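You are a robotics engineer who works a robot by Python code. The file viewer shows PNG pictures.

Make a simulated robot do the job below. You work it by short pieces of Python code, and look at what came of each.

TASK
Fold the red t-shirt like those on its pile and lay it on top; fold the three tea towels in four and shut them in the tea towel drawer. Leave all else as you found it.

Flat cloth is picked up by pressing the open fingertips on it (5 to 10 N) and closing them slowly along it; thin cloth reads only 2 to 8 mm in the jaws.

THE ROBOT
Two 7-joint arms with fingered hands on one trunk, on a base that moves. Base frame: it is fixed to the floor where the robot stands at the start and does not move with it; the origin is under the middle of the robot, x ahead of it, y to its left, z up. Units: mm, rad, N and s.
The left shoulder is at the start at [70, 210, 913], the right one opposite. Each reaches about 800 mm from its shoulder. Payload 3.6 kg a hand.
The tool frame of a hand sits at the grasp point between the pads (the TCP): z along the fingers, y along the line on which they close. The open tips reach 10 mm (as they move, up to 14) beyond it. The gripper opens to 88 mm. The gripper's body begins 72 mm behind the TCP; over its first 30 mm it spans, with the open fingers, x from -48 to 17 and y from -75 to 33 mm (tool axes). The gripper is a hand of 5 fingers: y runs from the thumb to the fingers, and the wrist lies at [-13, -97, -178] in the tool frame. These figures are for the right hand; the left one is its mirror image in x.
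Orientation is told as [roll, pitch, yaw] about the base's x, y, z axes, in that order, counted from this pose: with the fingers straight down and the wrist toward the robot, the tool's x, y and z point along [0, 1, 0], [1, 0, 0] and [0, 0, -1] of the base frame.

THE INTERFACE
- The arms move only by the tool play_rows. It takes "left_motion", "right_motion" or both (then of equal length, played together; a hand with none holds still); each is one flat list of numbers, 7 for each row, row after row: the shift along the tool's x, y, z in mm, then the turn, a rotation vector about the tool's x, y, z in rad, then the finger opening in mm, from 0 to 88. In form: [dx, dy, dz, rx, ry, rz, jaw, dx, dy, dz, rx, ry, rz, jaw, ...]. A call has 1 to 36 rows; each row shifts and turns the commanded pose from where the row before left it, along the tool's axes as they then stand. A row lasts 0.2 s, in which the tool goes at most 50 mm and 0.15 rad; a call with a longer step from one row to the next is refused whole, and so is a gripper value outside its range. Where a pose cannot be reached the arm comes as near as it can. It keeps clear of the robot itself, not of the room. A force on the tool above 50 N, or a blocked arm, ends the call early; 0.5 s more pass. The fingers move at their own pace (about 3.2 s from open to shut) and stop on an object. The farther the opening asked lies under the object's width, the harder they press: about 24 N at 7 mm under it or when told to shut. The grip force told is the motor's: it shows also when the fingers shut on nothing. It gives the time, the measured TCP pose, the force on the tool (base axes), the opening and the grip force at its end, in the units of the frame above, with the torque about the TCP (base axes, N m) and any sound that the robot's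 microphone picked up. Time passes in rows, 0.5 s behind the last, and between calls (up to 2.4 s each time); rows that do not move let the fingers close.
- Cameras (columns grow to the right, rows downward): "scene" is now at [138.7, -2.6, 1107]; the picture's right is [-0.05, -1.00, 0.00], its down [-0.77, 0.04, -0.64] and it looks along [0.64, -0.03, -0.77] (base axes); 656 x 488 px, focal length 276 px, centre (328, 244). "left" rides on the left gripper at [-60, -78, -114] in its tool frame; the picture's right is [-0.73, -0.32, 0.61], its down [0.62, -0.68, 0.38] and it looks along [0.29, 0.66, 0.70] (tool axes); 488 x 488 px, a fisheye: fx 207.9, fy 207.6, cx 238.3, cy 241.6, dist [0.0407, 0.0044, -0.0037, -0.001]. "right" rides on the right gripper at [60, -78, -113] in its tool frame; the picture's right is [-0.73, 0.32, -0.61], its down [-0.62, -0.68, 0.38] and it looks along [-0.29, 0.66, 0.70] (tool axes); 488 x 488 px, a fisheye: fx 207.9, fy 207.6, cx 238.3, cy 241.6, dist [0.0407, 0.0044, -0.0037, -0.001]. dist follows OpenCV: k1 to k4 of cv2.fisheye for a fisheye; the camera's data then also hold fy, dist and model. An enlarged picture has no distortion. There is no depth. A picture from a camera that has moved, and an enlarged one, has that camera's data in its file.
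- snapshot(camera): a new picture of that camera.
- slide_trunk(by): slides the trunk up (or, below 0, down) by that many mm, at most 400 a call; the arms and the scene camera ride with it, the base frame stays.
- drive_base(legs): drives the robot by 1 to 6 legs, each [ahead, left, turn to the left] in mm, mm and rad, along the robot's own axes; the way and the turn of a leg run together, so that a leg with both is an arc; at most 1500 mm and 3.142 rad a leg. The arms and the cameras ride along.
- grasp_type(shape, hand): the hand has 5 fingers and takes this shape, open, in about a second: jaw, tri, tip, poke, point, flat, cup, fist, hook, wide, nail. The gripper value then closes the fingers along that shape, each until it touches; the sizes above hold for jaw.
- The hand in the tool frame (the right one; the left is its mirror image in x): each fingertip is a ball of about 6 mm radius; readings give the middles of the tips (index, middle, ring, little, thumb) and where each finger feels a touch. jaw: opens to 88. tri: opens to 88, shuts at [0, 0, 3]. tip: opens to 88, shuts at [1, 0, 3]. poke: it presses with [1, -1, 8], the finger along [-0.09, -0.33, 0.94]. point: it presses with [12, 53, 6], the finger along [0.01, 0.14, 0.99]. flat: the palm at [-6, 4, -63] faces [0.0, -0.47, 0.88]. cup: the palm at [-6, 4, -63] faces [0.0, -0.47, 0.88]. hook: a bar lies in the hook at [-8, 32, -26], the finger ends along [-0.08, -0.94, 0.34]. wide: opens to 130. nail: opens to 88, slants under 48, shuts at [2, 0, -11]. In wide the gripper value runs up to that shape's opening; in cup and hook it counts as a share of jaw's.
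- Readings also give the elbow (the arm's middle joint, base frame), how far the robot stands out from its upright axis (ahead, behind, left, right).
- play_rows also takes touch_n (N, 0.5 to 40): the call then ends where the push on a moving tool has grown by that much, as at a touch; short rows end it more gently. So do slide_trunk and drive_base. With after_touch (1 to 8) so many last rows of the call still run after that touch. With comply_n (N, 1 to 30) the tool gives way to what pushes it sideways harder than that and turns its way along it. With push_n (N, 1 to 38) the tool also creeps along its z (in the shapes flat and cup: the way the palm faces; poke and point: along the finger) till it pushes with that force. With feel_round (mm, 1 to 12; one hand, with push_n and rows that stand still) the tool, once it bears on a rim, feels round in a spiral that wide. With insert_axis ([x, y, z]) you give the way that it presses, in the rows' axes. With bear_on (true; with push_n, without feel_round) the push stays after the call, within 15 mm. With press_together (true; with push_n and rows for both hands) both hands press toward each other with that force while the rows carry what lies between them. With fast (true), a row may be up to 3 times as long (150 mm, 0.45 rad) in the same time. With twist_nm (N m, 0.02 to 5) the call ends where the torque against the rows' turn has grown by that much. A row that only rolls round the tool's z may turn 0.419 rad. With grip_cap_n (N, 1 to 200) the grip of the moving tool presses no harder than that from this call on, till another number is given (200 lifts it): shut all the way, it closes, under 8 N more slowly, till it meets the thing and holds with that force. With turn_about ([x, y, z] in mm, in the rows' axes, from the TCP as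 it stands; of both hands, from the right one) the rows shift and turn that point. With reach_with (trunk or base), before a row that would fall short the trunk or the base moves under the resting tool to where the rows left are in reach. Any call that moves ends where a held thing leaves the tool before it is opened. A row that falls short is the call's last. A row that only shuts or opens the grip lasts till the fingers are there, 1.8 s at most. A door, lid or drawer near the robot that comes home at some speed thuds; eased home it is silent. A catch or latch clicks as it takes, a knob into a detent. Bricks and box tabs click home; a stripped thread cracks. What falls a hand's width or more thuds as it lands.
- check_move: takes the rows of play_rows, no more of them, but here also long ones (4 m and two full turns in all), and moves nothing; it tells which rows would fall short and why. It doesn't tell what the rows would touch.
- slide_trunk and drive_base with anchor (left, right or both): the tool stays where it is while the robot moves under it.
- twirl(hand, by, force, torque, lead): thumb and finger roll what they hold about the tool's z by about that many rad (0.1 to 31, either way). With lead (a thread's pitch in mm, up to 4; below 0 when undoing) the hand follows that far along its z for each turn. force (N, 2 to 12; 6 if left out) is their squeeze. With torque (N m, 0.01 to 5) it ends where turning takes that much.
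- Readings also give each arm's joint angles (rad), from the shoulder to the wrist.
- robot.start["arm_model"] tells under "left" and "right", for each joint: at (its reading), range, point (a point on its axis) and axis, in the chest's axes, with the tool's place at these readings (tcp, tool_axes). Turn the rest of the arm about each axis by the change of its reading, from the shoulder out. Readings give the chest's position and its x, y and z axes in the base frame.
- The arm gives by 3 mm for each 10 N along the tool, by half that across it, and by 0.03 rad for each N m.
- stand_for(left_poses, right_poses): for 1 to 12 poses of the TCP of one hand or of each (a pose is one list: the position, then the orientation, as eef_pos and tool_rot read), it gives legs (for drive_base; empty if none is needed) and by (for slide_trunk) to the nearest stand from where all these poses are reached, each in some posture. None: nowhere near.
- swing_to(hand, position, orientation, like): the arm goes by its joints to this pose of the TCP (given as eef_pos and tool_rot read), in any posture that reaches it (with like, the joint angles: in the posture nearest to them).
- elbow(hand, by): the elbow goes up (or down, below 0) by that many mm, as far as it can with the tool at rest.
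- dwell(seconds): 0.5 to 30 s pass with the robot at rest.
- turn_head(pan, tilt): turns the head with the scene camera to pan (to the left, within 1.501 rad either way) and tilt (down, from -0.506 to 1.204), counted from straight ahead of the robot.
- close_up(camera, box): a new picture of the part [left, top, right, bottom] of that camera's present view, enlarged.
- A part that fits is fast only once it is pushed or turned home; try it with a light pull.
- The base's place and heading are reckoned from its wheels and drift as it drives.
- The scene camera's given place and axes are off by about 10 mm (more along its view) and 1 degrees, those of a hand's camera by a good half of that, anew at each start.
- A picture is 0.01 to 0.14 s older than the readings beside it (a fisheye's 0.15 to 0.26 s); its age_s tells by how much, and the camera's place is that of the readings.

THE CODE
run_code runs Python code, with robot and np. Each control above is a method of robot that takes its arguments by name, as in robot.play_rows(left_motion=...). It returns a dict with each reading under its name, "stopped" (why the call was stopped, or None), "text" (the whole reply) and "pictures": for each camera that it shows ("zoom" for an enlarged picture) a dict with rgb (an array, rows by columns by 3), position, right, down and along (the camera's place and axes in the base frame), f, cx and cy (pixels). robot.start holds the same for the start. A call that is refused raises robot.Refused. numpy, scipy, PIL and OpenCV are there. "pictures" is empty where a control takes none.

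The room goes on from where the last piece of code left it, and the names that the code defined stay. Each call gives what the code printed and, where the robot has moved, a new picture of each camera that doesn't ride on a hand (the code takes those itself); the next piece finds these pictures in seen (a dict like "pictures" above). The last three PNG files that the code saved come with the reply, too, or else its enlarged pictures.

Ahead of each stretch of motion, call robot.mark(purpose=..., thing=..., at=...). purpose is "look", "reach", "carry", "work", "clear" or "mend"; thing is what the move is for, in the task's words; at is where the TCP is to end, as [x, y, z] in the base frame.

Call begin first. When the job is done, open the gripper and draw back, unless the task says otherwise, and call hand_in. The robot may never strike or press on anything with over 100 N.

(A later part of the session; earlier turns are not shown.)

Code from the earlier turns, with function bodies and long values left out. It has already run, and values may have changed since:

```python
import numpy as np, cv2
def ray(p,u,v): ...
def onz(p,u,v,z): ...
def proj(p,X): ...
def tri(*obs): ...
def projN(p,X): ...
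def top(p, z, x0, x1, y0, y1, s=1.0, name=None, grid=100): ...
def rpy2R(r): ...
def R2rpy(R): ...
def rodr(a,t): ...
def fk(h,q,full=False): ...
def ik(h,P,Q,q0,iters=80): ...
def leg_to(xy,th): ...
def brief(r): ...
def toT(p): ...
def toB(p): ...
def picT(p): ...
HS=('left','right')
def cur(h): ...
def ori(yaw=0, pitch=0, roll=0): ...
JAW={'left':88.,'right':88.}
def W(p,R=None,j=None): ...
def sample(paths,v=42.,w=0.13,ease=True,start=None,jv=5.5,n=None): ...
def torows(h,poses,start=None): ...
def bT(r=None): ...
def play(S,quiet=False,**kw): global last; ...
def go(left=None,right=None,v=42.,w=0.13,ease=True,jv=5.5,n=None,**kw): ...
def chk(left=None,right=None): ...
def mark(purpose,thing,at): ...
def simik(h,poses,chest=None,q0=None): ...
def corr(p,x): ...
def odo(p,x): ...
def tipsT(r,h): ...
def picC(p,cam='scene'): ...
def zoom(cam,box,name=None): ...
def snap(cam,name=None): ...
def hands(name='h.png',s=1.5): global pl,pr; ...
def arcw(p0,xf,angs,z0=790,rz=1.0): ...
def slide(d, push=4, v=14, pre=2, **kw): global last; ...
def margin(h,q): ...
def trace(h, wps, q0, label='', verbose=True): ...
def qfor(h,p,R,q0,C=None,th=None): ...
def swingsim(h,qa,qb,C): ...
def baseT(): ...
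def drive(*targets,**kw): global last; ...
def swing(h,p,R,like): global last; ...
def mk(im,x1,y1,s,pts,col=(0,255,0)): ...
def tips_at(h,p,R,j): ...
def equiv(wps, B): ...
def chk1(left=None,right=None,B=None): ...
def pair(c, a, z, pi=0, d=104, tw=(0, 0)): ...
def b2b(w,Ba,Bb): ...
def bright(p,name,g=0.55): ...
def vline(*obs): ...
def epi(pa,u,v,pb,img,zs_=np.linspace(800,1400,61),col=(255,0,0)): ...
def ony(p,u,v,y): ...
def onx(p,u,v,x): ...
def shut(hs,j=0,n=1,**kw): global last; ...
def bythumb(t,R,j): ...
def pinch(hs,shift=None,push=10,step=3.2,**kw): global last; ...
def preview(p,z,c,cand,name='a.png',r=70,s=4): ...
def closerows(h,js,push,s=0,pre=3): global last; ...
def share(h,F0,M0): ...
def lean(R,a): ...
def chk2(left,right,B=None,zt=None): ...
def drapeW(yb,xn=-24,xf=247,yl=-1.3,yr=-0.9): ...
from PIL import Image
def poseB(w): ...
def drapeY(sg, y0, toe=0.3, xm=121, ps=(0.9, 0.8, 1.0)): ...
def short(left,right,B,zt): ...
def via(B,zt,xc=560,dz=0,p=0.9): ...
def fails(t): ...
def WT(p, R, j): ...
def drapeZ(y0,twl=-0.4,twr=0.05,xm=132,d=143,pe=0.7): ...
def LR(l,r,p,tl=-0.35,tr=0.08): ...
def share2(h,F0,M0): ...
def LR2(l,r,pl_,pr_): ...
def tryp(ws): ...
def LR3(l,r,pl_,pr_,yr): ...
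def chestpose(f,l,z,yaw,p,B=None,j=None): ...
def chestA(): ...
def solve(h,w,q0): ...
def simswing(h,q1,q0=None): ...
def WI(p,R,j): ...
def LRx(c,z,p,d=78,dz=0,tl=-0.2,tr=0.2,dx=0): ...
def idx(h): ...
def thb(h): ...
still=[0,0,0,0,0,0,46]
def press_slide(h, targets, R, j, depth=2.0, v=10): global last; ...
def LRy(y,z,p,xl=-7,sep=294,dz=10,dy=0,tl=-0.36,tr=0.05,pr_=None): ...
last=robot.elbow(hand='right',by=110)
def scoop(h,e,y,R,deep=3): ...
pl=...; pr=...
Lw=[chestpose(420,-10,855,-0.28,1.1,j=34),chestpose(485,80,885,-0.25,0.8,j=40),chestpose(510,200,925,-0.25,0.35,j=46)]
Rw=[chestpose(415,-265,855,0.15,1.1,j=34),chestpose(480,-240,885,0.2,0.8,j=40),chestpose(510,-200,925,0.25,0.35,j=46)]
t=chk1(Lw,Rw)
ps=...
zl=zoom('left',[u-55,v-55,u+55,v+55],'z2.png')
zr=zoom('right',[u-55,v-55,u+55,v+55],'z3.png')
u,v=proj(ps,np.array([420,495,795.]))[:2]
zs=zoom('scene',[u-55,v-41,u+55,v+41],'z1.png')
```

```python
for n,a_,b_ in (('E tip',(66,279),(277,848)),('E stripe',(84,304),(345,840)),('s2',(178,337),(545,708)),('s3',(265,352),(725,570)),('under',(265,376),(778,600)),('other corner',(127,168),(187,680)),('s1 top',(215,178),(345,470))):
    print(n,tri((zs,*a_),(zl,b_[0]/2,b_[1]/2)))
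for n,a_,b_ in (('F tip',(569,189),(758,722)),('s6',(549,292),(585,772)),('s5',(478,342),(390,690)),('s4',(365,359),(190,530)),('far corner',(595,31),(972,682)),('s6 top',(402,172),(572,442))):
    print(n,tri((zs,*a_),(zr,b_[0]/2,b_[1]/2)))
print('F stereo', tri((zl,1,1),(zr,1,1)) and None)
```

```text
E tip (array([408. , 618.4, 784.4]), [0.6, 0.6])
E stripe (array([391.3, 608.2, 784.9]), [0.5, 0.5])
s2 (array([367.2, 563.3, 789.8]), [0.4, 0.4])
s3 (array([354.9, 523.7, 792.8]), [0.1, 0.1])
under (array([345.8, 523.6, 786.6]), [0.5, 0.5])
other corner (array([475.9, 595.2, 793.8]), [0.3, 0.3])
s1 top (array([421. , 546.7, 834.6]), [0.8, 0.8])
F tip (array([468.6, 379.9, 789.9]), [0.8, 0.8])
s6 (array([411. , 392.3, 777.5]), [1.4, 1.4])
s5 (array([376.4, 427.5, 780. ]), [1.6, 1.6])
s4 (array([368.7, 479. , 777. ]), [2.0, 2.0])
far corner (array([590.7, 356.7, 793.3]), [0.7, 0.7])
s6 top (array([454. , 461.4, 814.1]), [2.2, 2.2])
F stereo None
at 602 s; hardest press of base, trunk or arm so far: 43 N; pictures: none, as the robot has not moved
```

```python
print('blue right edge',onz(ps,258,298,800).round(0),onz(ps,246,380,780).round(0),'pile',onz(ps,404,205,830).round(0),onz(ps,420,320,820).round(0),'edge',onz(ps,300,364,780).round(0),onz(ps,420,362,780).round(0))
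Rl=ori(-0.75,-0.15);Rr=ori(0.75,-0.15)
Lw=[WI((375,610,860),Rl,46),WI((402,586,812),Rl,46),WI((403,586,796),Rl,46)]
Rw=[WI((410,375,880),Rr,46),WI((449,407,825),Rr,46),WI((450,408,798),Rr,46)]
nl=[WI((403,586,786),Rl,46),WI((290,600,786),ori(-0.45,-0.15),46),WI((170,600,786),ori(-0.25,-0.15),46)]
nr=[WI((450,408,786),Rr,46),WI((300,378,786),ori(0.45,-0.15),46),WI((170,368,786),ori(0.25,-0.15),46)]
print(chk1(Lw+nl,Rw+nr))
for h,w in (('left',Lw+nl),('right',Rw+nr)):
    S=sample({h:w})[h]; res=simik(h,S); C,A=chestA()
    print(h,'min elbow z',min((A@fk(h,q,True)[2][3]+C)[2] for q,e in res).round(0),'min y',min((A@fk(h,q,True)[2][3]+C)[1] for q,e in res).round(0),max(e for q,e in res).round(1))
```

```text
blue right edge [132. 629. 800.] [-21. 630. 780.] pile [387. 286. 830.] [ 77. 306. 820.] edge [  6. 534. 780.] [ 11. 309. 780.]
right hand would fall short: row 3, 4 (row 3: the arm is stretched; short by 27.0 mm and 0.0 rad; another posture of the arm reaches the last pose; with reach_with the robot looks for a place from which the rows are in reach)
left min elbow z 1001.0 min y 778.0 0.2
right min elbow z 936.0 min y 54.0 205.1
at 602 s; hardest press of base, trunk or arm so far: 43 N; pictures: scene
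```

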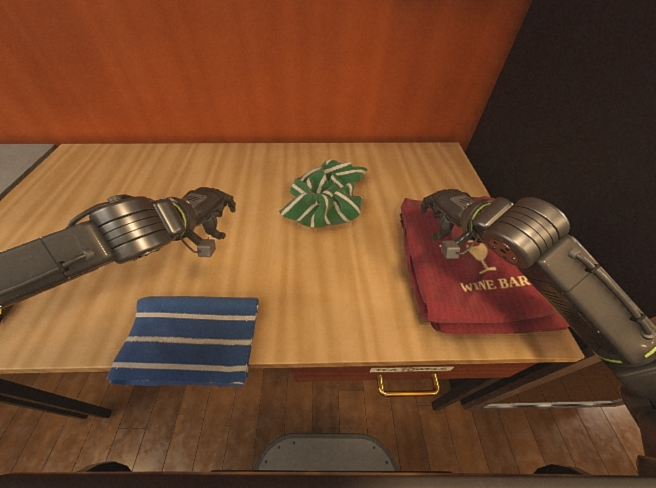

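```python
for yw,p in ((0.75,-0.05),(0.5,-0.08),(0.3,-0.1),(0.3,-0.05),(0.15,-0.1)):
    Rr=ori(yw,p)
    Rw=[WI((410,385,880),Rr,46),WI((445,408,825),Rr,46),WI((446,408,786),Rr,46),WI((300,378,786),ori(yw*0.7,p),46),WI((170,368,786),ori(0.25,p),46)]
    print(yw,p,fails(chk1(None,Rw)))
```

```text
0.75 -0.05 []
0.5 -0.08 []
0.3 -0.1 []
0.3 -0.05 []
0.15 -0.1 []
at 602 s; hardest press of base, trunk or arm so far: 43 N; pictures: scene
```

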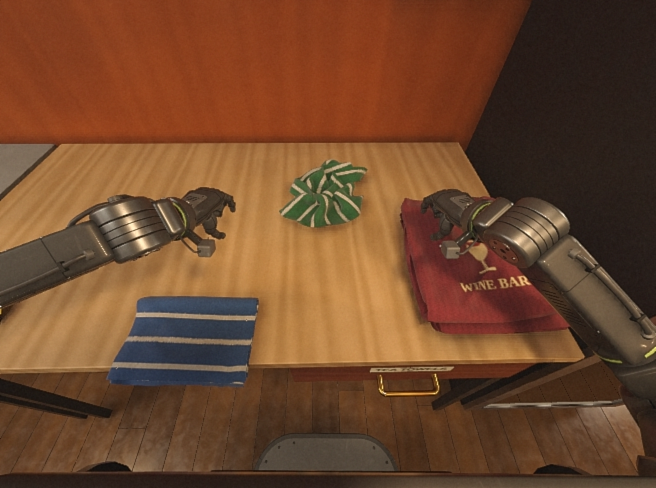

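```python
Rl=ori(-0.75,-0.15);Rr=ori(0.55,-0.09)
Lw=[WI((370,615,865),Rl,46),WI((401,588,815),Rl,46),WI((402,587,791),Rl,46)]
Rw=[WI((400,380,885),Rr,46),WI((446,407,828),Rr,46),WI((447,408,792),Rr,46)]
t=chk1(Lw,Rw); print(t)
if not fails(t):
    mark('reach','green tea towel',Lw[-1][0])
    go(Lw,Rw,v=[40,22,9])
    if not last['stopped']:
        last=robot.play_rows(left_motion=still*4,right_motion=still*4,push_n=5); bT(); print(idx('left'),idx('right'))
    pl=snap('left');pr=snap('right')
    u,v=proj(pl,idx('left'))[:2]; zl=zoom('left',[u-70,v-70,u+70,v+70],'z2.png')
    u,v=proj(pr,idx('right'))[:2]; zr=zoom('right',[u-70,v-70,u+70,v+70],'z3.png')
```

```text
every row is in reach
t 606.0 stopped: None | baseT [-276.  483.] -0.003 chest z 1114.3
  left [382.1 607.  798.4] [ 0.    0.15 -0.75] F [0.  0.  0.7] open 44.4 grip 0.1 elb [  72.  786. 1018.]
  right [422.6 393.4 798.2] [-0.    0.09  0.55] F [-0.3 -0.3 -0.4] open 45.5 grip 0.1 elb [  80.  246. 1010.]
   left joints allow a turn about the tool's z of [0.349, -1.745]
   right joints allow a turn about the tool's z of [1.222, -0.175]
   hardest press of base, trunk or arm so far 43 N
   stops so far 2
   err left [0.7 0.7 0.1] rot 0.003 rows 14
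   err right [-0.   0.3  0.6] rot 0.005 rows 14
t 607.4 stopped: None | baseT [-276.  483.] -0.003 chest z 1114.4
  left [380.8 607.4 794.7] [ 0.    0.14 -0.75] F [0.9 0.7 3.7] open 45.1 grip 0.0 elb [  71.  786. 1016.]
  right [422.1 393.7 792.8] [-0.    0.08  0.55] F [-0.2  0.8  6.5] open 45.1 grip 0.1 elb [  80.  248. 1008.]
   left_mean force [0.55, 0.35, 1.94]
   right_mean force [0.11, 0.12, 2.37]
   left joints allow a turn about the tool's z of [0.349, -1.745]
   right joints allow a turn about the tool's z of [1.047, -0.175]
   hardest press of base, trunk or arm so far 43 N
   stops so far 2
[401.63675029 588.47501053 787.6119918 ] [446.10906551 408.70052591 788.0081084 ]
at 607 s; hardest press of base, trunk or arm so far: 43 N; pictures: scene, z2.png, z3.png
```

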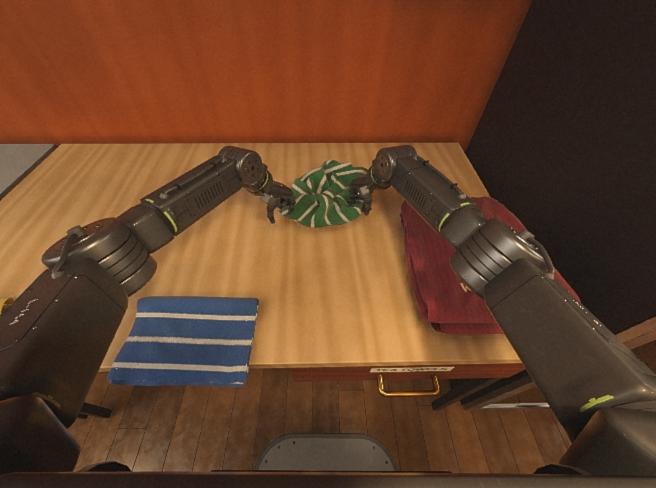

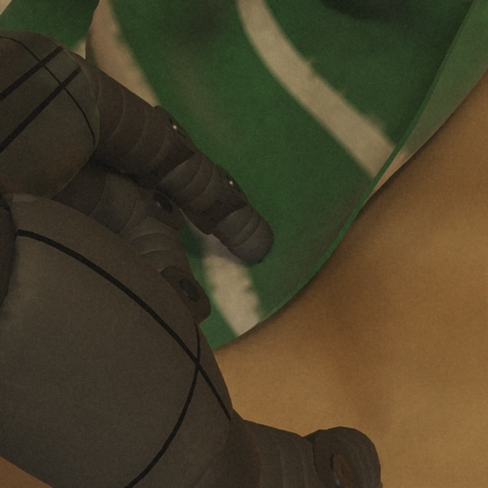

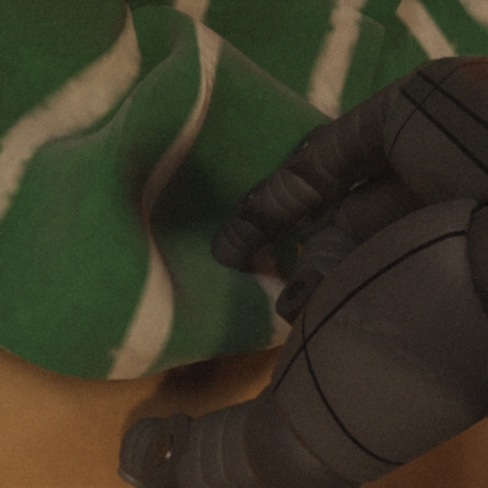

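```python
il,ir=idx('left'),idx('right')
def WIx(h,p,R):
    t=np.array(last[h+'_fingertips'][0]); return W(np.array(p,float)-R@t,R,46)
d=1.6
Lw=[WIx('left',(il[0]-3,il[1],il[2]-d),Rl),WIx('left',(290,600,il[2]-d),ori(-0.45,-0.15)),WIx('left',(175,598,il[2]-d),ori(-0.25,-0.15))]
Rw=[WIx('right',(ir[0]-3,ir[1],ir[2]-d),Rr),WIx('right',(300,378,ir[2]-d),ori(0.38,-0.14)),WIx('right',(175,368,ir[2]-d),ori(0.25,-0.15))]
t=chk1(Lw,Rw); print(t)
if not fails(t):
    mark('carry','green tea towel',Lw[-1][0])
    go(Lw,Rw,v=[3,22,22])
    ps=snap('scene'); hands()
    u,v=proj(ps,np.array([260,485,795.]))[:2]
    zs=zoom('scene',[u-110,v-82,u+110,v+82],'z1.png')
```

```text
every row is in reach
t 611.1 stopped: None | baseT [-276.  483.] -0.003 chest z 1114.1
  left [148.7 604.2 794.8] [ 0.    0.15 -0.24] F [1.3 0.3 5.6] open 45.5 grip 0.1 elb [ -15.  909. 1006.]
  right [147.1 361.1 794.3] [0.   0.15 0.24] F [1.  0.4 3.4] open 45.5 grip 0.2 elb [ -14.   55. 1013.]
   left joints allow a turn about the tool's z of [2.793, -2.094]
   right joints allow a turn about the tool's z of [2.094, -2.793]
   hardest press of base, trunk or arm so far 43 N
   stops so far 2
   err left [ 1.  -0.3  1.5] rot 0.006 rows 15
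   err right [-0.9  0.2  1.2] rot 0.008 rows 15
at 612 s; hardest press of base, trunk or arm so far: 43 N; pictures: scene, h.png, z1.png
```

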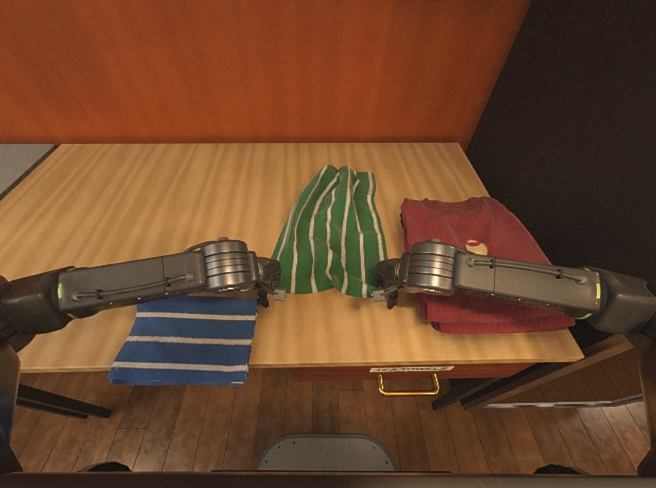

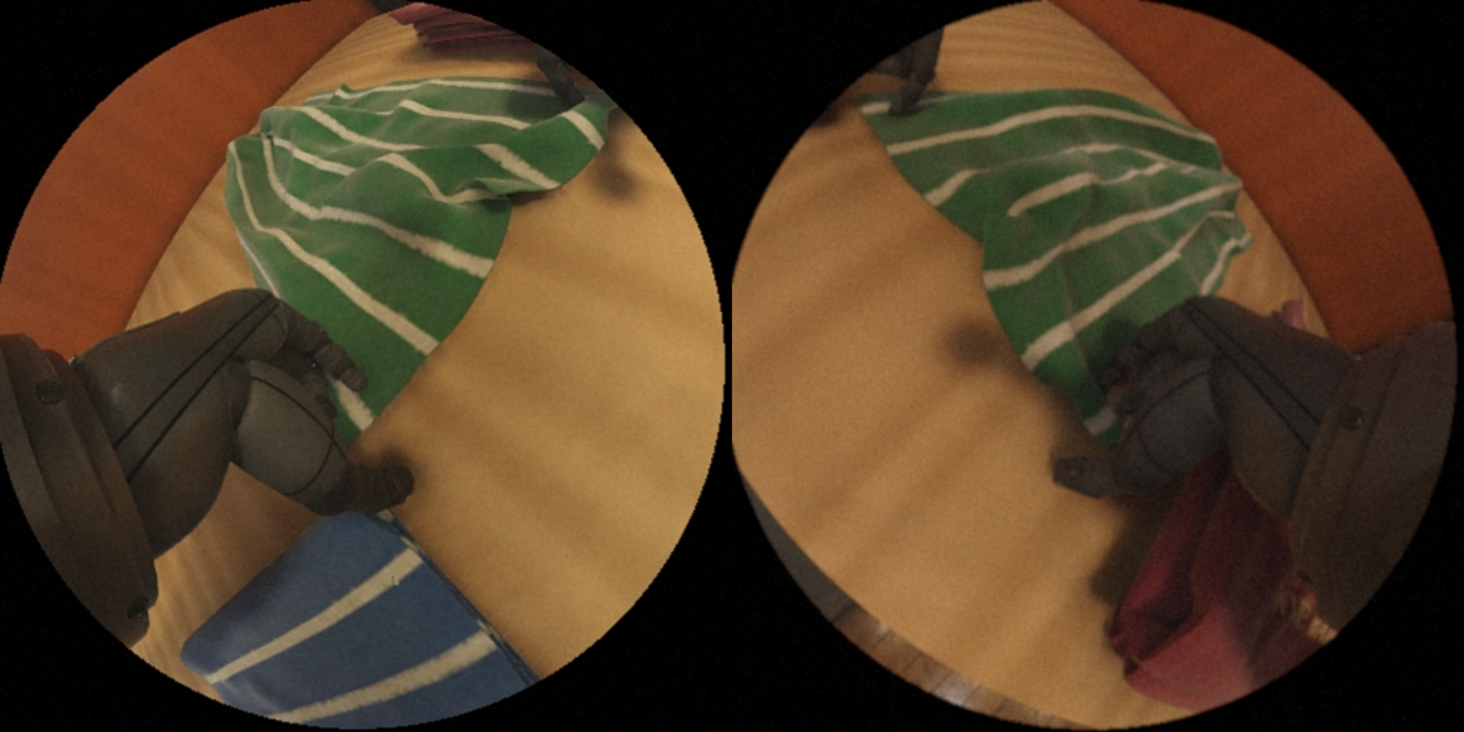

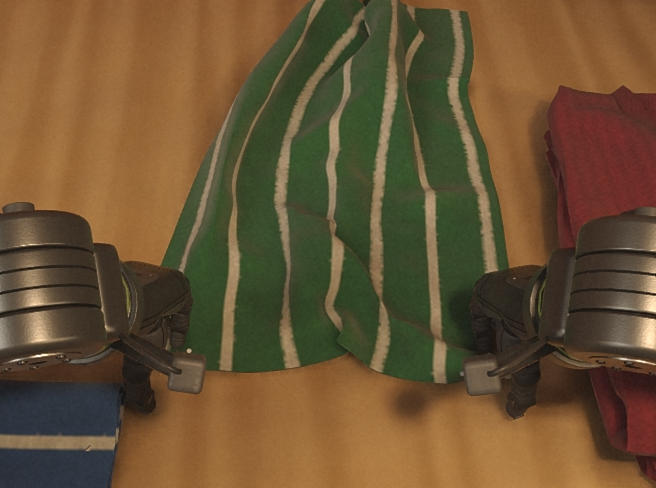

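```python
mark('carry','green tea towel',cur('left')[0])
drive((-432,480,0),anchor='both'); print(idx('left'),idx('right'))
ps=snap('scene'); hands()
print('edge',[onz(ps,u,v,780).round(0) for u,v in ((290,292),(330,291),(400,290))])
u,v=proj(ps,np.array([120,485,795.]))[:2]
zs=zoom('scene',[u-100,v-75,u+100,v+75],'z1.png')
```

```text
t 616.2 stopped: None | baseT [-430.  479.] 0.001 chest z 1114.7
  left [151.  602.3 795. ] [ 0.    0.15 -0.24] F [-1.8  0.6  5.6] open 45.5 grip 0.1 elb [-112.  845. 1014.]
  right [149.1 360.5 794.7] [0.   0.15 0.25] F [-1.8 -0.1  5.8] open 45.8 grip 0.0 elb [-111.  115. 1020.]
   hardest press of base, trunk or arm so far 43 N
   stops so far 2
[178.79169687 596.00333745 786.93473137] [176.82519771 367.45343751 786.98598279]
edge [array([  5., 565., 780.]), array([  8., 476., 780.]), array([ 12., 320., 780.])]
at 616 s; hardest press of base, trunk or arm so far: 43 N; pictures: scene, h.png, z1.png
```

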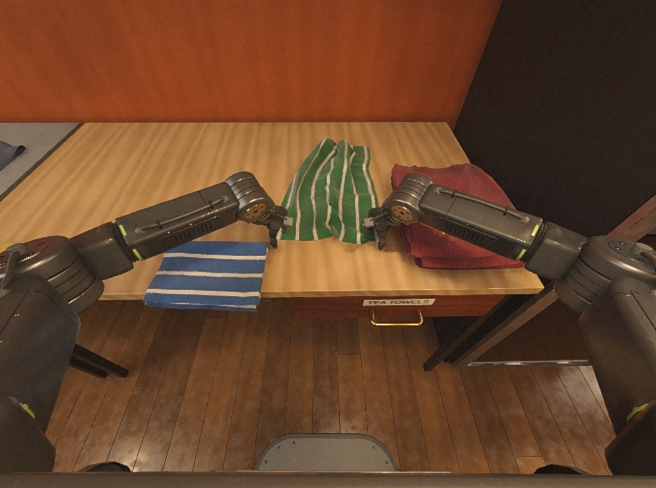

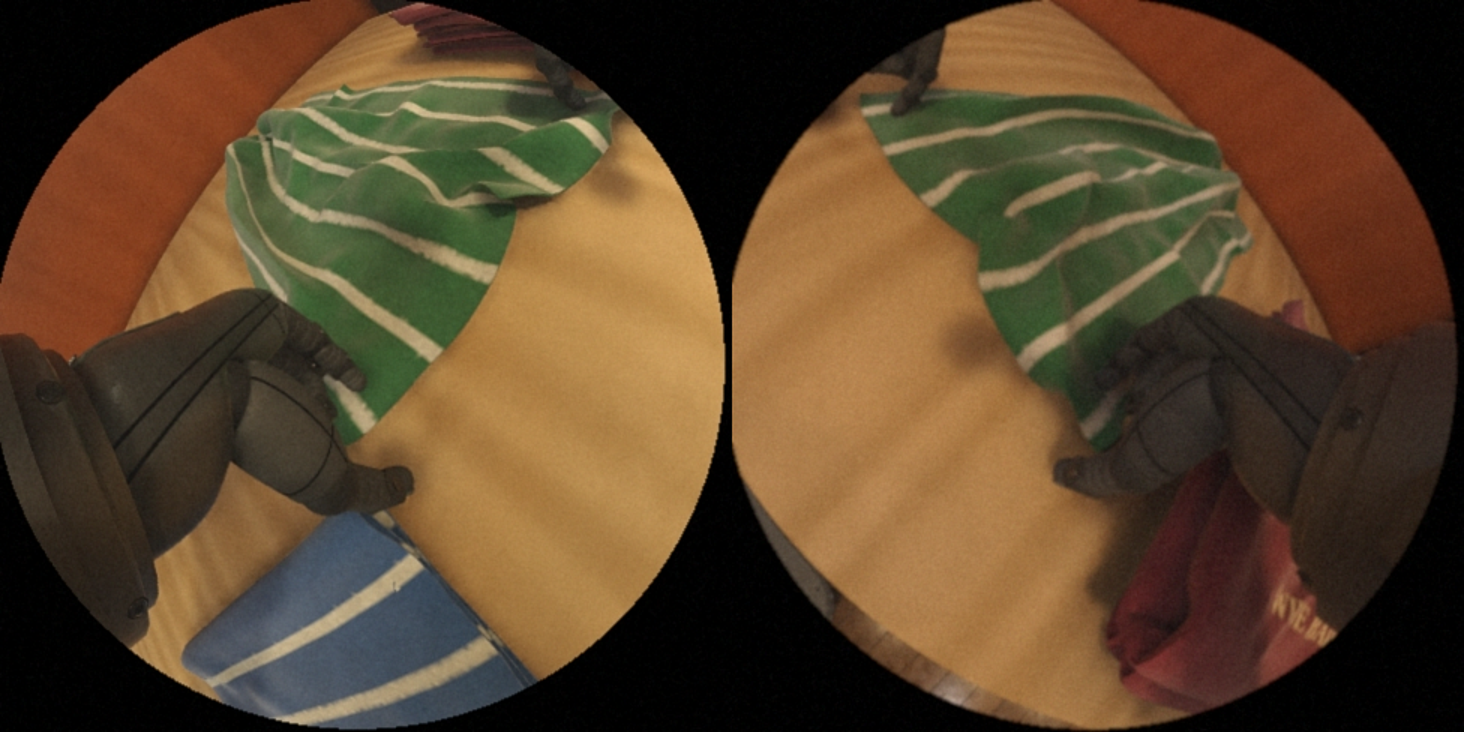

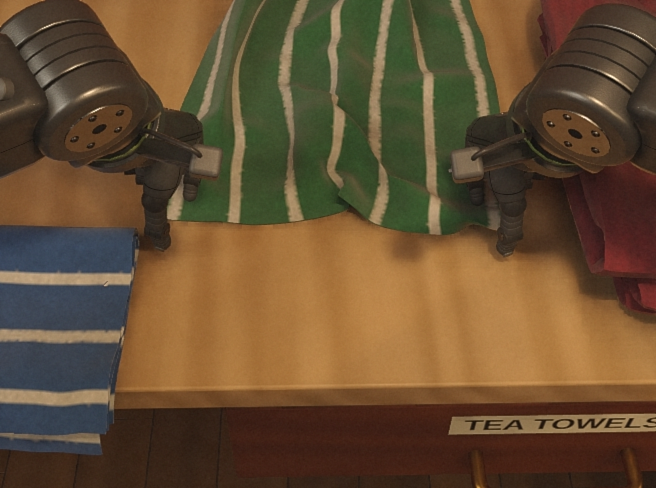

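```python
e1,e2=onz(zs,170,388,780),onz(zs,500,383,780); print(e1.round(1),e2.round(1), 'hem',onz(zs,175,220,783).round(0),onz(zs,492,222,785).round(0),onz(zs,435,234,785).round(0))
il,ir=idx('left'),idx('right')
Rl=ori(-0.25,-0.15);Rr=ori(0.25,-0.15)
Lw=[WIx('left',(130,586,il[2]),Rl),WIx('left',(e1[0]+2,582,il[2]),Rl)]
Rw=[WIx('right',(130,360,ir[2]),Rr),WIx('right',(e2[0]+2,352,ir[2]),Rr)]
t=chk1(Lw,Rw); print(t)
if not fails(t):
    mark('carry','green tea towel',Lw[-1][0])
    go(Lw,Rw,v=20)
    ps=snap('scene'); hands()
    u,v=proj(ps,np.array([30,475,795.]))[:2]
    zs=zoom('scene',[u-90,v-70,u+90,v+65],'z1.png')
```

```text
[  6.8 592.8 780. ] [ 12.5 367.  780. ] hem [154. 606. 783.] [152. 358. 785.] [140. 404. 785.]
every row is in reach
t 618.9 stopped: None | baseT [-430.  479.] 0.001 chest z 1113.8
  left [-18.  588.5 795. ] [ 0.    0.15 -0.25] F [0.7 0.3 2.4] open 45.8 grip 0.1 elb [-148.  900. 1033.]
  right [-12.8 345.4 795.4] [0.01 0.15 0.25] F [1.4 0.2 2.5] open 50.0 grip 0.0 elb [-178.   42. 1015.]
   left joints allow a turn about the tool's z of [2.967, -2.094]
   right joints allow a turn about the tool's z of [2.094, -2.793]
   hardest press of base, trunk or arm so far 43 N
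   stops so far 2
   err left [ 0.9  0.  -0.1] rot 0.004 rows 10
   err right [0.4 0.3 0.8] rot 0.007 rows 10
at 619 s; hardest press of base, trunk or arm so far: 43 N; pictures: scene, h.png, z1.png
```

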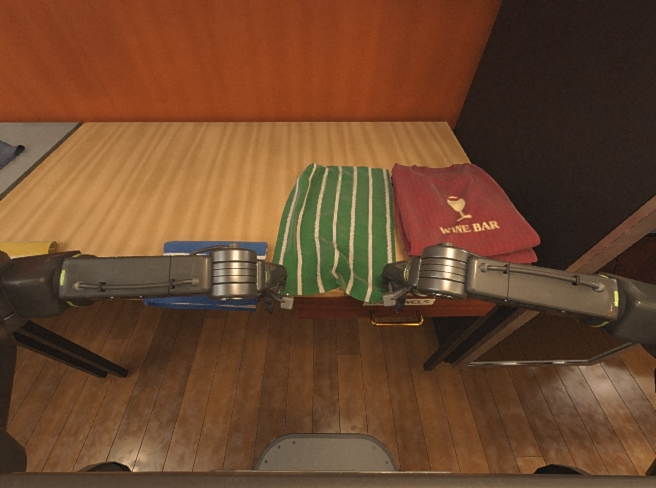

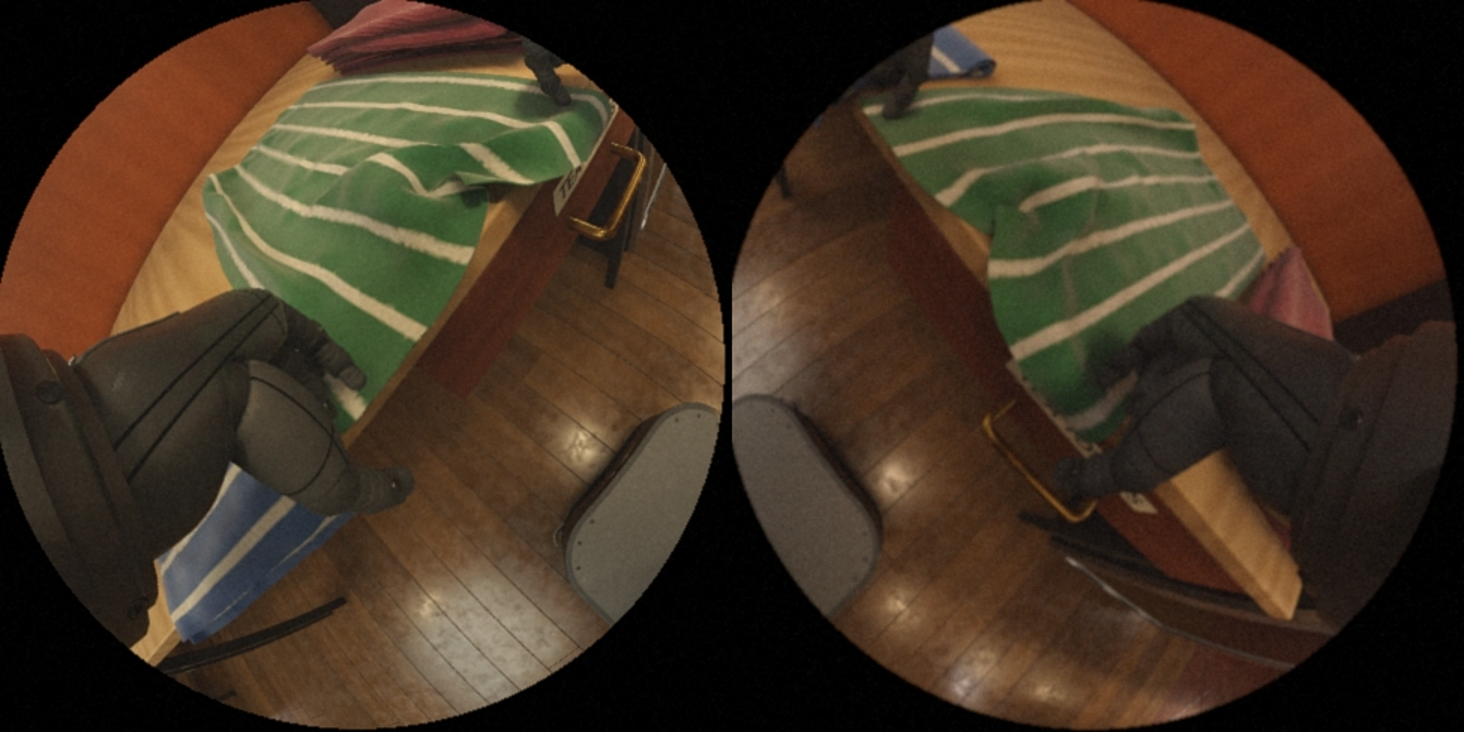

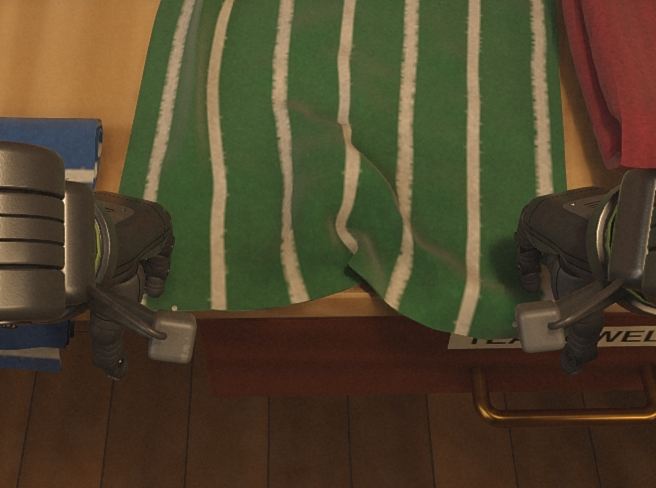

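```python
print(onz(zs,150,303,778).round(0),onz(pl,362/1.5,412/1.5,778).round(0),onz(zs,465,334,772).round(0))
il=idx('left')
mark('work','green tea towel',cur('left')[0])
go([WIx('left',(il[0]+3,il[1],795),Rl),WIx('left',(il[0]+14,il[1]+1,795),Rl),WIx('left',(il[0]+16,il[1]+1,il[2]-0.8),Rl),WIx('left',(il[0],il[1]+1,il[2]-0.8),Rl)],None,v=[6,8,4,6],ease=False)
ir=idx('right'); il=idx('left')
Rl2=ori(-0.2,1.25);Rr2=ori(0.2,1.25)
Lw=[WI((il[0],585,798),ori(-0.25,0.0),46),WI((-12,588,803),ori(-0.22,0.7),48),WT((-26,590,744),Rl2,50)]
Rw=[WI((ir[0],350,798),ori(0.25,0.0),46),WI((-8,346,803),ori(0.22,0.7),48),WT((-22,343,744),Rr2,50)]
t=chk1(Lw,Rw); print(t)
if not fails(t) and not last['stopped']:
    mark('reach','green tea towel',Lw[-1][0])
    go(Lw,Rw,v=20,w=0.14)
    pl=snap('left');pr=snap('right');ps=snap('scene')
    u,v=proj(pl,np.array([-10,590,770.]))[:2]; zl=zoom('left',[u-60,v-60,u+60,v+60],'z2.png')
    u,v=proj(pr,np.array([-5,348,770.]))[:2]; zr=zoom('right',[u-60,v-60,u+60,v+60],'z3.png')
    u,v=proj(ps,np.array([0,470,790.]))[:2]
    zs=zoom('scene',[u-75,v-58,u+75,v+54],'z1.png')
```

```text
[  4. 585. 778.] [ -0. 593. 778.] [-12. 393. 772.]
t 621.3 stopped: None | baseT [-430.  479.] 0.001 chest z 1114.4
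  left [-18.2 589.  794.8] [ 0.    0.15 -0.24] F [0.6 0.6 2.4] open 45.8 grip 0.1 elb [-144.  899. 1041.]
  right [-13.2 345.  795. ] [0.01 0.15 0.25] F [-1.1 -0.   2.6] open 45.8 grip 0.1 elb [-178.   42. 1016.]
   left joints allow a turn about the tool's z of [2.967, -2.094]
   hardest press of base, trunk or arm so far 43 N
   stops so far 2
   err left [-0.2 -0.3  0.6] rot 0.005 rows 8
every row is in reach
t 625.1 stopped: None | baseT [-430.  479.] 0.001 chest z 1115.0
  left [-17.9 588.7 773.3] [-0.   -1.25 -0.2 ] F [ 0.8 -3.1 -4.7] open 47.6 grip 0.1 elb [-275.  884.  890.]
  right [-12.9 344.2 772.2] [-0.02 -1.25  0.22] F [ 1.  -1.7  1.4] open 49.3 grip 0.1 elb [-293.   63.  897.]
   left joints allow a turn about the tool's z of [1.571, -2.967]
   right joints allow a turn about the tool's z of [2.967, -1.571]
   hardest press of base, trunk or arm so far 43 N
   stops so far 2
   err left [ 0.3  0.3 -0.7] rot 0.004 rows 12
   err right [ 1.4 -0.3 -1.8] rot 0.005 rows 12
at 625 s; hardest press of base, trunk or arm so far: 43 N; pictures: scene, z2.png, z3.png, z1.png
```

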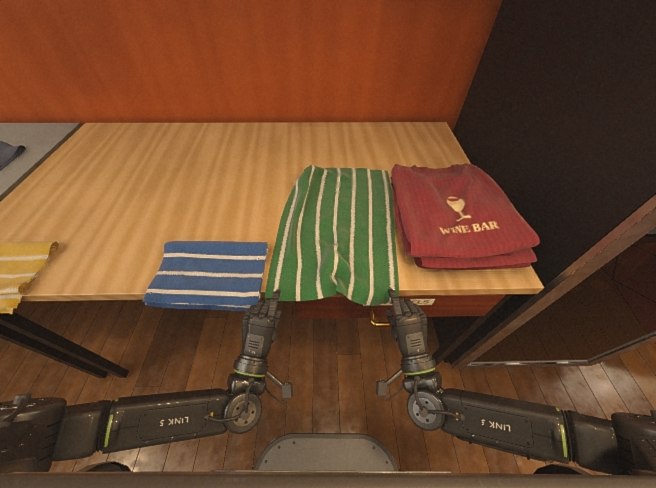

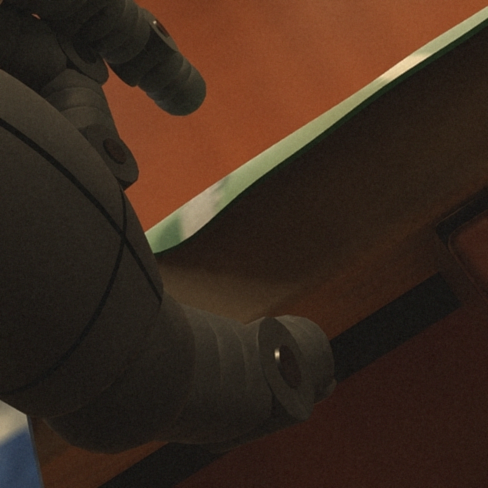

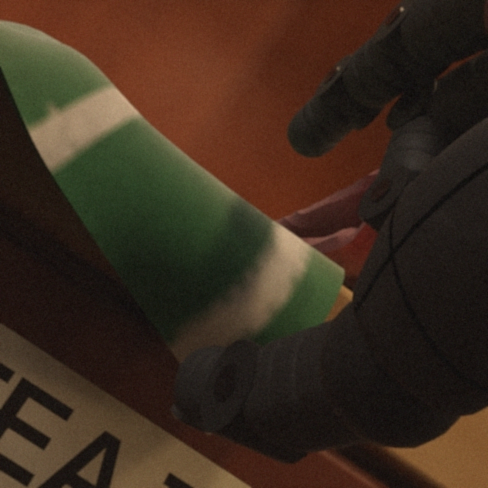

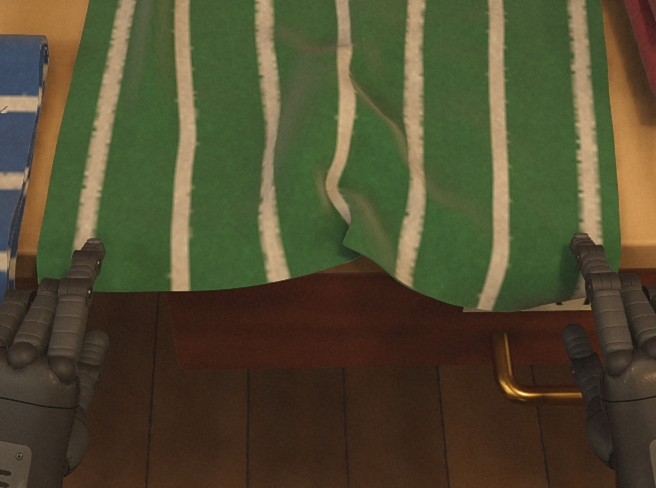

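```python
print('s6 end',tri((zs,485,310),(zr,38,152)))
print('hem mid',tri((zs,540,308),(zr,115,275)))
for x in (-10,0,8): print(x,onx(zr,185,362,x).round(0),onx(zs,582,298,x).round(0),onx(zr,335,315,x).round(0))
print('handle',tri((zs,503,336),(ps,372,312)))
print('left hem',tri((zs,180,291),(zl,392,78)),onz(zs,100,292,778).round(0),'stripe1',onz(zs,86,240,783).round(0),'stripe7',onz(zs,590,235,783).round(0))
u,v=proj(pl,np.array([0,330,740.]))[:2]; print(u,v); z4=zoom('left',[min(488-70,u-35),v-35,min(488,u+35),v+35],'z2.png')
```

```text
s6 end (array([-13.7, 390.2, 757.1]), [0.4, 0.4])
hem mid (array([ -7.9, 363.1, 748.4]), [2.8, 2.8])
-10 [-10. 347. 742.] [-10. 341. 764.] [-10. 326. 765.]
0 [  0. 345. 743.] [  0. 336. 744.] [  0. 323. 767.]
8 [  8. 343. 744.] [  8. 332. 729.] [  8. 320. 769.]
handle (array([-298. ,  483.4, 1323.3]), [0.0, 0.0])
left hem (array([-13.4, 547.9, 775.5]), [2.0, 2.0]) [-16. 585. 778.] stripe1 [ 11. 595. 783.] stripe7 [ 16. 337. 783.]
473.47241847379814 152.83210194264075
at 625 s; hardest press of base, trunk or arm so far: 43 N; pictures: z2.png
```

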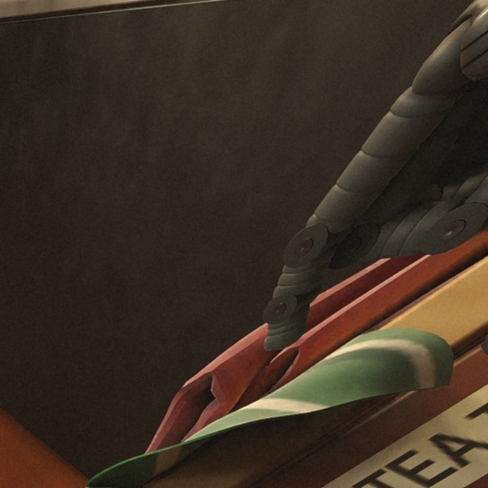

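```python
Rl,Rr=Rl2,Rr2
Lw=[WT((-20,594,746),Rl,50),WT((-8,596,750),Rl,50),WT((-6,597,756),Rl,48),WT((-6,597,764),Rl,42),WT((-5,597,776),Rl,32),WT((-3,597,790),Rl,20),WT((8,597,792),Rl,12),WT((9,597,791),Rl,0)]
Rw=[WT((-16,341,730),Rr,58),WT((7,341,729),Rr,60),WT((1,341,745),Rr,52),WT((0,341,758),Rr,44),WT((-6,341,776),Rr,32),WT((-7,341,790),Rr,20),WT((-3,341,792),Rr,12),WT((-2,341,791),Rr,0)]
t=chk1(Lw,Rw); print(t)
if not fails(t):
    mark('reach','green tea towel',Lw[-1][0])
    go(Lw,Rw,v=[12,12,9,9,10,10,6,6],ease=False,quiet=True); print(last['stopped']); shut(['left','right'])
    pl=snap('left');pr=snap('right');ps=snap('scene')
    u,v=proj(pl,cur('left')[0])[:2]; zl=zoom('left',[u-60,v-60,u+60,v+60],'z2.png')
    u,v=proj(pr,cur('right')[0])[:2]; zr=zoom('right',[u-60,v-60,u+60,v+60],'z3.png')
    u,v=proj(ps,np.array([0,470,790.]))[:2]
    zs=zoom('scene',[u-75,v-58,u+75,v+54],'z1.png')
```

```text
every row is in reach
None
t 629.7 stopped: None | baseT [-430.  479.] 0.001 chest z 1114.3
  left [  8.6 596.9 797.4] [-0.   -1.25 -0.2 ] F [ 0.7 -3.5 -4.7] open 0.0 grip 24.3 elb [-295.  890.  889.]
  right [ -1.  341.2 797.6] [-0.02 -1.25  0.22] F [ 1.  -2.3  1.3] open 0.0 grip 23.6 elb [-308.   56.  898.]
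   left_mean force [-0.16, -3.65, -4.53]
   right_mean force [0.48, -2.33, 1.33]
   left joints allow a turn about the tool's z of [1.396, -2.618]
   right joints allow a turn about the tool's z of [2.618, -1.396]
   hardest press of base, trunk or arm so far 43 N
   stops so far 2
at 630 s; hardest press of base, trunk or arm so far: 43 N; pictures: scene, z2.png, z3.png, z1.png
```

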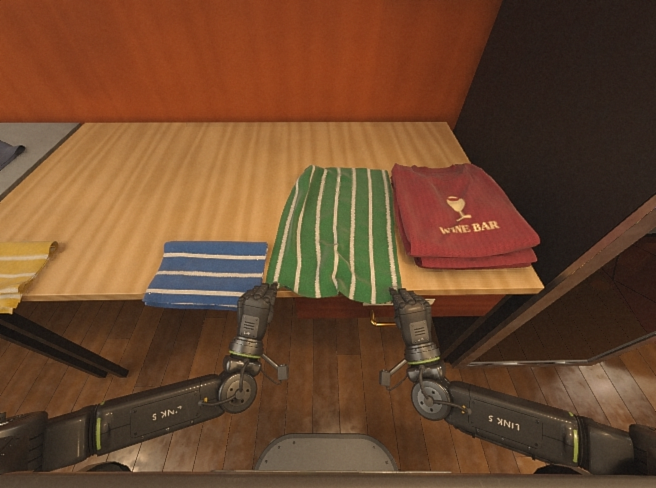

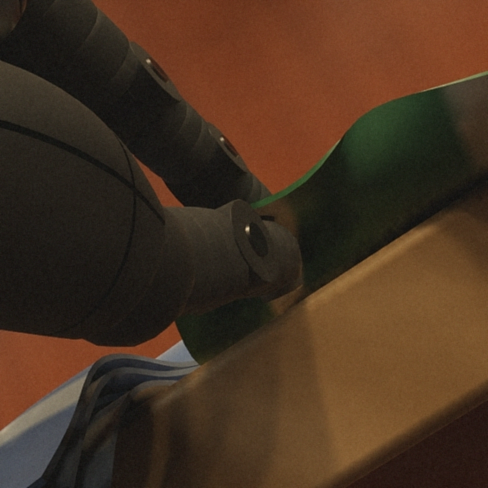

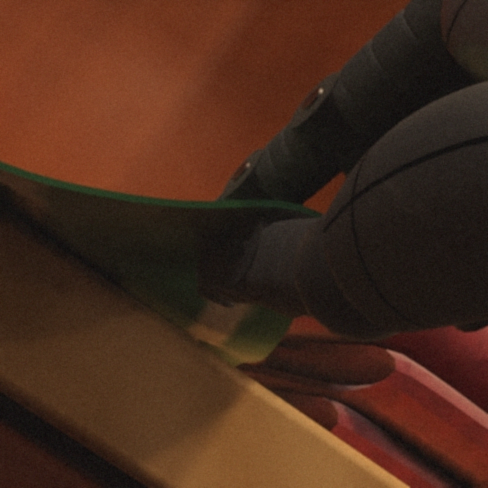

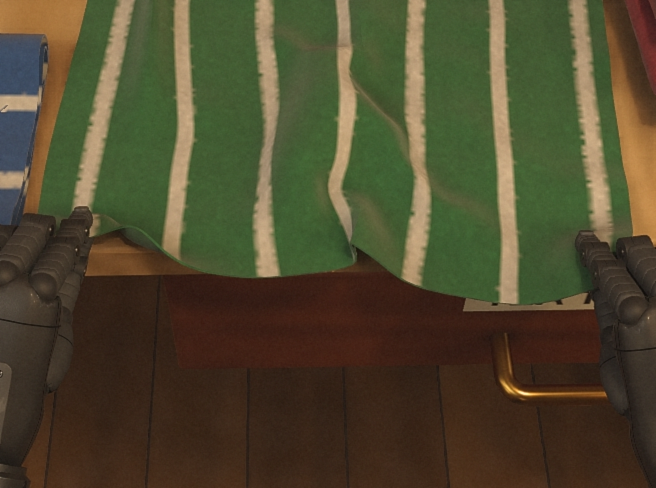

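```python
mark('mend','green tea towel',np.array([-6,597,785.]))
go([WT((-8,597,790),Rl,0),WT((-18,597,779),Rl,0),WT((-18,597,777),Rl,14),WT((-18,597,777),Rl,14.1),WT((-6,597,777),Rl,14),WT((-6,597,779),Rl,0)],None,v=[10,10,5,5,6,5],ease=False,quiet=True); print(last['stopped']); shut(['left'])
pl=snap('left');ps=snap('scene')
u,v=proj(pl,cur('left')[0])[:2]; zl=zoom('left',[u-60,v-60,u+60,v+60],'z2.png')
u,v=proj(ps,np.array([0,470,790.]))[:2]
zs=zoom('scene',[u-75,v-58,u+75,v+54],'z1.png')
```

```text
None
t 634.5 stopped: None | baseT [-430.  479.] 0.001 chest z 1114.8
  left [ -5.7 597.  785.3] [ 0.   -1.25 -0.19] F [ 1.  -3.6 -4. ] open 0.0 grip 23.8 elb [-310.  885.  881.]
  right [ -1.  341.2 797.6] [-0.02 -1.25  0.22] F [ 1.1 -2.   1.5] open 0.0 grip 23.7 elb [-309.   57.  899.]
   left_mean force [0.32, -3.63, -4.16]
   right_mean force [0.4, -2.29, 1.31]
   left joints allow a turn about the tool's z of [1.396, -2.793]
   hardest press of base, trunk or arm so far 43 N
   stops so far 2
at 634 s; hardest press of base, trunk or arm so far: 43 N; pictures: scene, z2.png, z1.png
```

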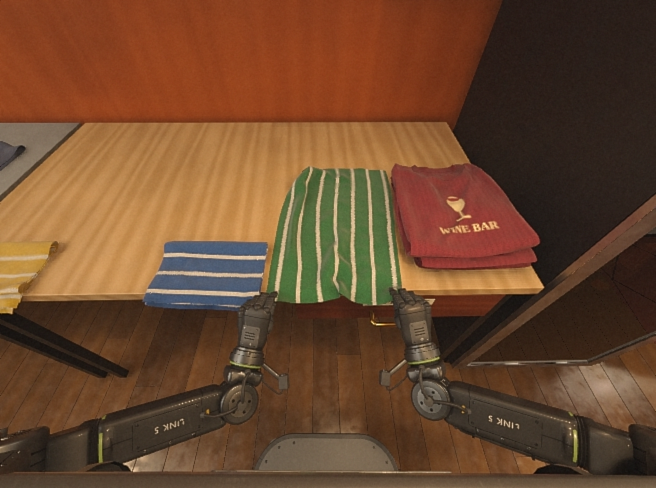

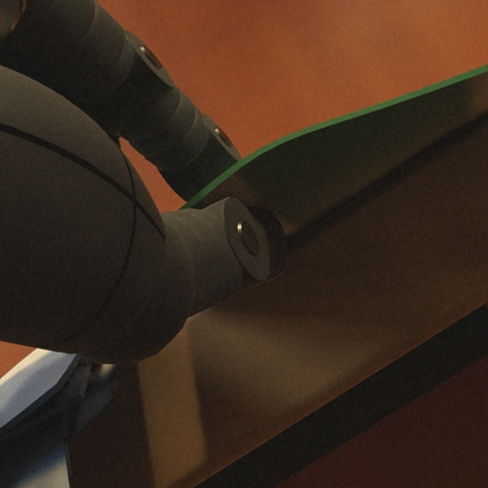

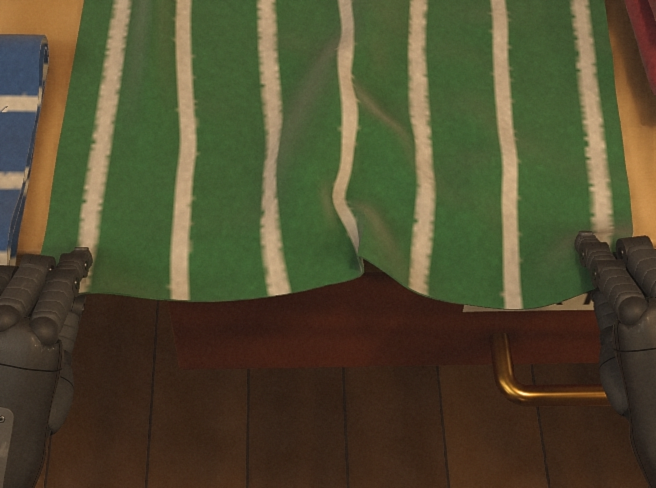

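```python
import inspect
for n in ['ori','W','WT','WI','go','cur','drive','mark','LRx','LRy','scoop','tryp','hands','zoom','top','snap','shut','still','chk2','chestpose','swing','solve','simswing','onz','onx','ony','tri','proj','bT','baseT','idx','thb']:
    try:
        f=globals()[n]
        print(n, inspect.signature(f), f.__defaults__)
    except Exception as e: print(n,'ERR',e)
print(cur('left'),cur('right'),JAW)
print(last['text'])
```

```text
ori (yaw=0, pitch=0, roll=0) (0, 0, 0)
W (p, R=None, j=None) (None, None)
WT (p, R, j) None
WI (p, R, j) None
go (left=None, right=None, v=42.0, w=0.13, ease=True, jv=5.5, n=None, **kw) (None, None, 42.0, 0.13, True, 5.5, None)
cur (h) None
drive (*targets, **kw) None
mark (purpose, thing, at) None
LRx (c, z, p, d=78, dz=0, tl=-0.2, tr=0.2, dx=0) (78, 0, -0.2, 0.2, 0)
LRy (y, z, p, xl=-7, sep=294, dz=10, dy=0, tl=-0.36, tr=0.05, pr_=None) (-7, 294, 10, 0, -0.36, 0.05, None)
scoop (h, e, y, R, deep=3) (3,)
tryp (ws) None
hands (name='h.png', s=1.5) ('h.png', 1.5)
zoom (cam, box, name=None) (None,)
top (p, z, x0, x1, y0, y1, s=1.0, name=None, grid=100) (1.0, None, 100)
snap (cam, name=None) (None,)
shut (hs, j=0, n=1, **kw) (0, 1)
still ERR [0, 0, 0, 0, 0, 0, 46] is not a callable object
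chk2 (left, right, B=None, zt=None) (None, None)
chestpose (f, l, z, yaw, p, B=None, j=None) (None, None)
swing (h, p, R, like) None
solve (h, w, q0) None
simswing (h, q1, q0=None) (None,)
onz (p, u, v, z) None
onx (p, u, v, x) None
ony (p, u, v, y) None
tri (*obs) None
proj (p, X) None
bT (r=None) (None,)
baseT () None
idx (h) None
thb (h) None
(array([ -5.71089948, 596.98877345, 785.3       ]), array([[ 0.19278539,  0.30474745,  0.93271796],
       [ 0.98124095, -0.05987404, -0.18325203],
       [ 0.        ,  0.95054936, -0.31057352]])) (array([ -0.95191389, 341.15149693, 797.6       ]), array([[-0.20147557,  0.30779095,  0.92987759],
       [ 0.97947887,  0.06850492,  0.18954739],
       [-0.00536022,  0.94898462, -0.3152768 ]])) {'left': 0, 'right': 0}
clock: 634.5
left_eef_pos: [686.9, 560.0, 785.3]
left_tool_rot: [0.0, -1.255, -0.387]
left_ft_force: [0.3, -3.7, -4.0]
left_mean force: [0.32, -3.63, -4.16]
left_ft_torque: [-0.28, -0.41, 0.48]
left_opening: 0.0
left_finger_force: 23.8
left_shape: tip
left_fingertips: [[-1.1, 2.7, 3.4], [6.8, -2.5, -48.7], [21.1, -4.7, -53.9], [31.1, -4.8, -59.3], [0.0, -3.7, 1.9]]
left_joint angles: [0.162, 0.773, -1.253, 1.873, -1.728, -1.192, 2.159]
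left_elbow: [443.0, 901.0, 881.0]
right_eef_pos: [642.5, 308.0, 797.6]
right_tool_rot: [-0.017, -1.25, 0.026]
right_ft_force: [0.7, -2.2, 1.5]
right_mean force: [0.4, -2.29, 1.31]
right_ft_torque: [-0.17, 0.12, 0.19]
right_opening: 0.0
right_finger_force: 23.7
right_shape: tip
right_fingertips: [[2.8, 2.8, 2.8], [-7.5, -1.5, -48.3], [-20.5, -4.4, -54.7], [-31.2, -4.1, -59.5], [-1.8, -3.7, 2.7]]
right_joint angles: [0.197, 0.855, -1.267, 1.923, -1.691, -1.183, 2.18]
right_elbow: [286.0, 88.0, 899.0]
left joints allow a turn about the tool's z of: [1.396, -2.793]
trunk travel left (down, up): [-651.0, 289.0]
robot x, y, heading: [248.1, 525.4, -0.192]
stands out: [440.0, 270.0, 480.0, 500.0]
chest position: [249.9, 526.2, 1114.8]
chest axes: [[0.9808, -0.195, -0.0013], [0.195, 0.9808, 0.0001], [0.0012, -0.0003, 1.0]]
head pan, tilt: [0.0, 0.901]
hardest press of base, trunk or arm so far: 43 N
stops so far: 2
at 634 s; hardest press of base, trunk or arm so far: 43 N; pictures: none, as the robot has not moved
```

```python
import dis
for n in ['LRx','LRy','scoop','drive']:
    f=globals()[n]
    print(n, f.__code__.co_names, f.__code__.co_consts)
print(LRx((8,470),835,1.2,d=125))
print(LRy(870,1292,1.0,xl=-11,sep=300))
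s=snap('scene','s.png')
hands()
print(baseT())
```

```text
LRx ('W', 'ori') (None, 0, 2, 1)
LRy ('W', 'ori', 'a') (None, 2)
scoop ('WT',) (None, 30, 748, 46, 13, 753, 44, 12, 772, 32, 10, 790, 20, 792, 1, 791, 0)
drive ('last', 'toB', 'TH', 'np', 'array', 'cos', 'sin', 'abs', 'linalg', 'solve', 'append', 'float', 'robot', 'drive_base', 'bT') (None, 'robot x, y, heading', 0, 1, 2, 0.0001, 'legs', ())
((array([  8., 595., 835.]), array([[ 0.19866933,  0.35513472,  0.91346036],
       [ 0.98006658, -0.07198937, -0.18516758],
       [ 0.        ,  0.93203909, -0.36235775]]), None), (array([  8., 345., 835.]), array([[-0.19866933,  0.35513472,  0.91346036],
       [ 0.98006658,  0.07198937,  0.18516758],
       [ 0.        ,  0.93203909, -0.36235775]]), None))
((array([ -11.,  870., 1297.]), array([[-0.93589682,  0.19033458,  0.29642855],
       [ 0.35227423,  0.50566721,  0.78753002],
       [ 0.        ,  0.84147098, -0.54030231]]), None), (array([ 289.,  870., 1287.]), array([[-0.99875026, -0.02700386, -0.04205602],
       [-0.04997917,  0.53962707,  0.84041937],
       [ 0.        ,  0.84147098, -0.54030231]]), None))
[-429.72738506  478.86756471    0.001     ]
at 634 s; hardest press of base, trunk or arm so far: 43 N; pictures: s.png, h.png
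```

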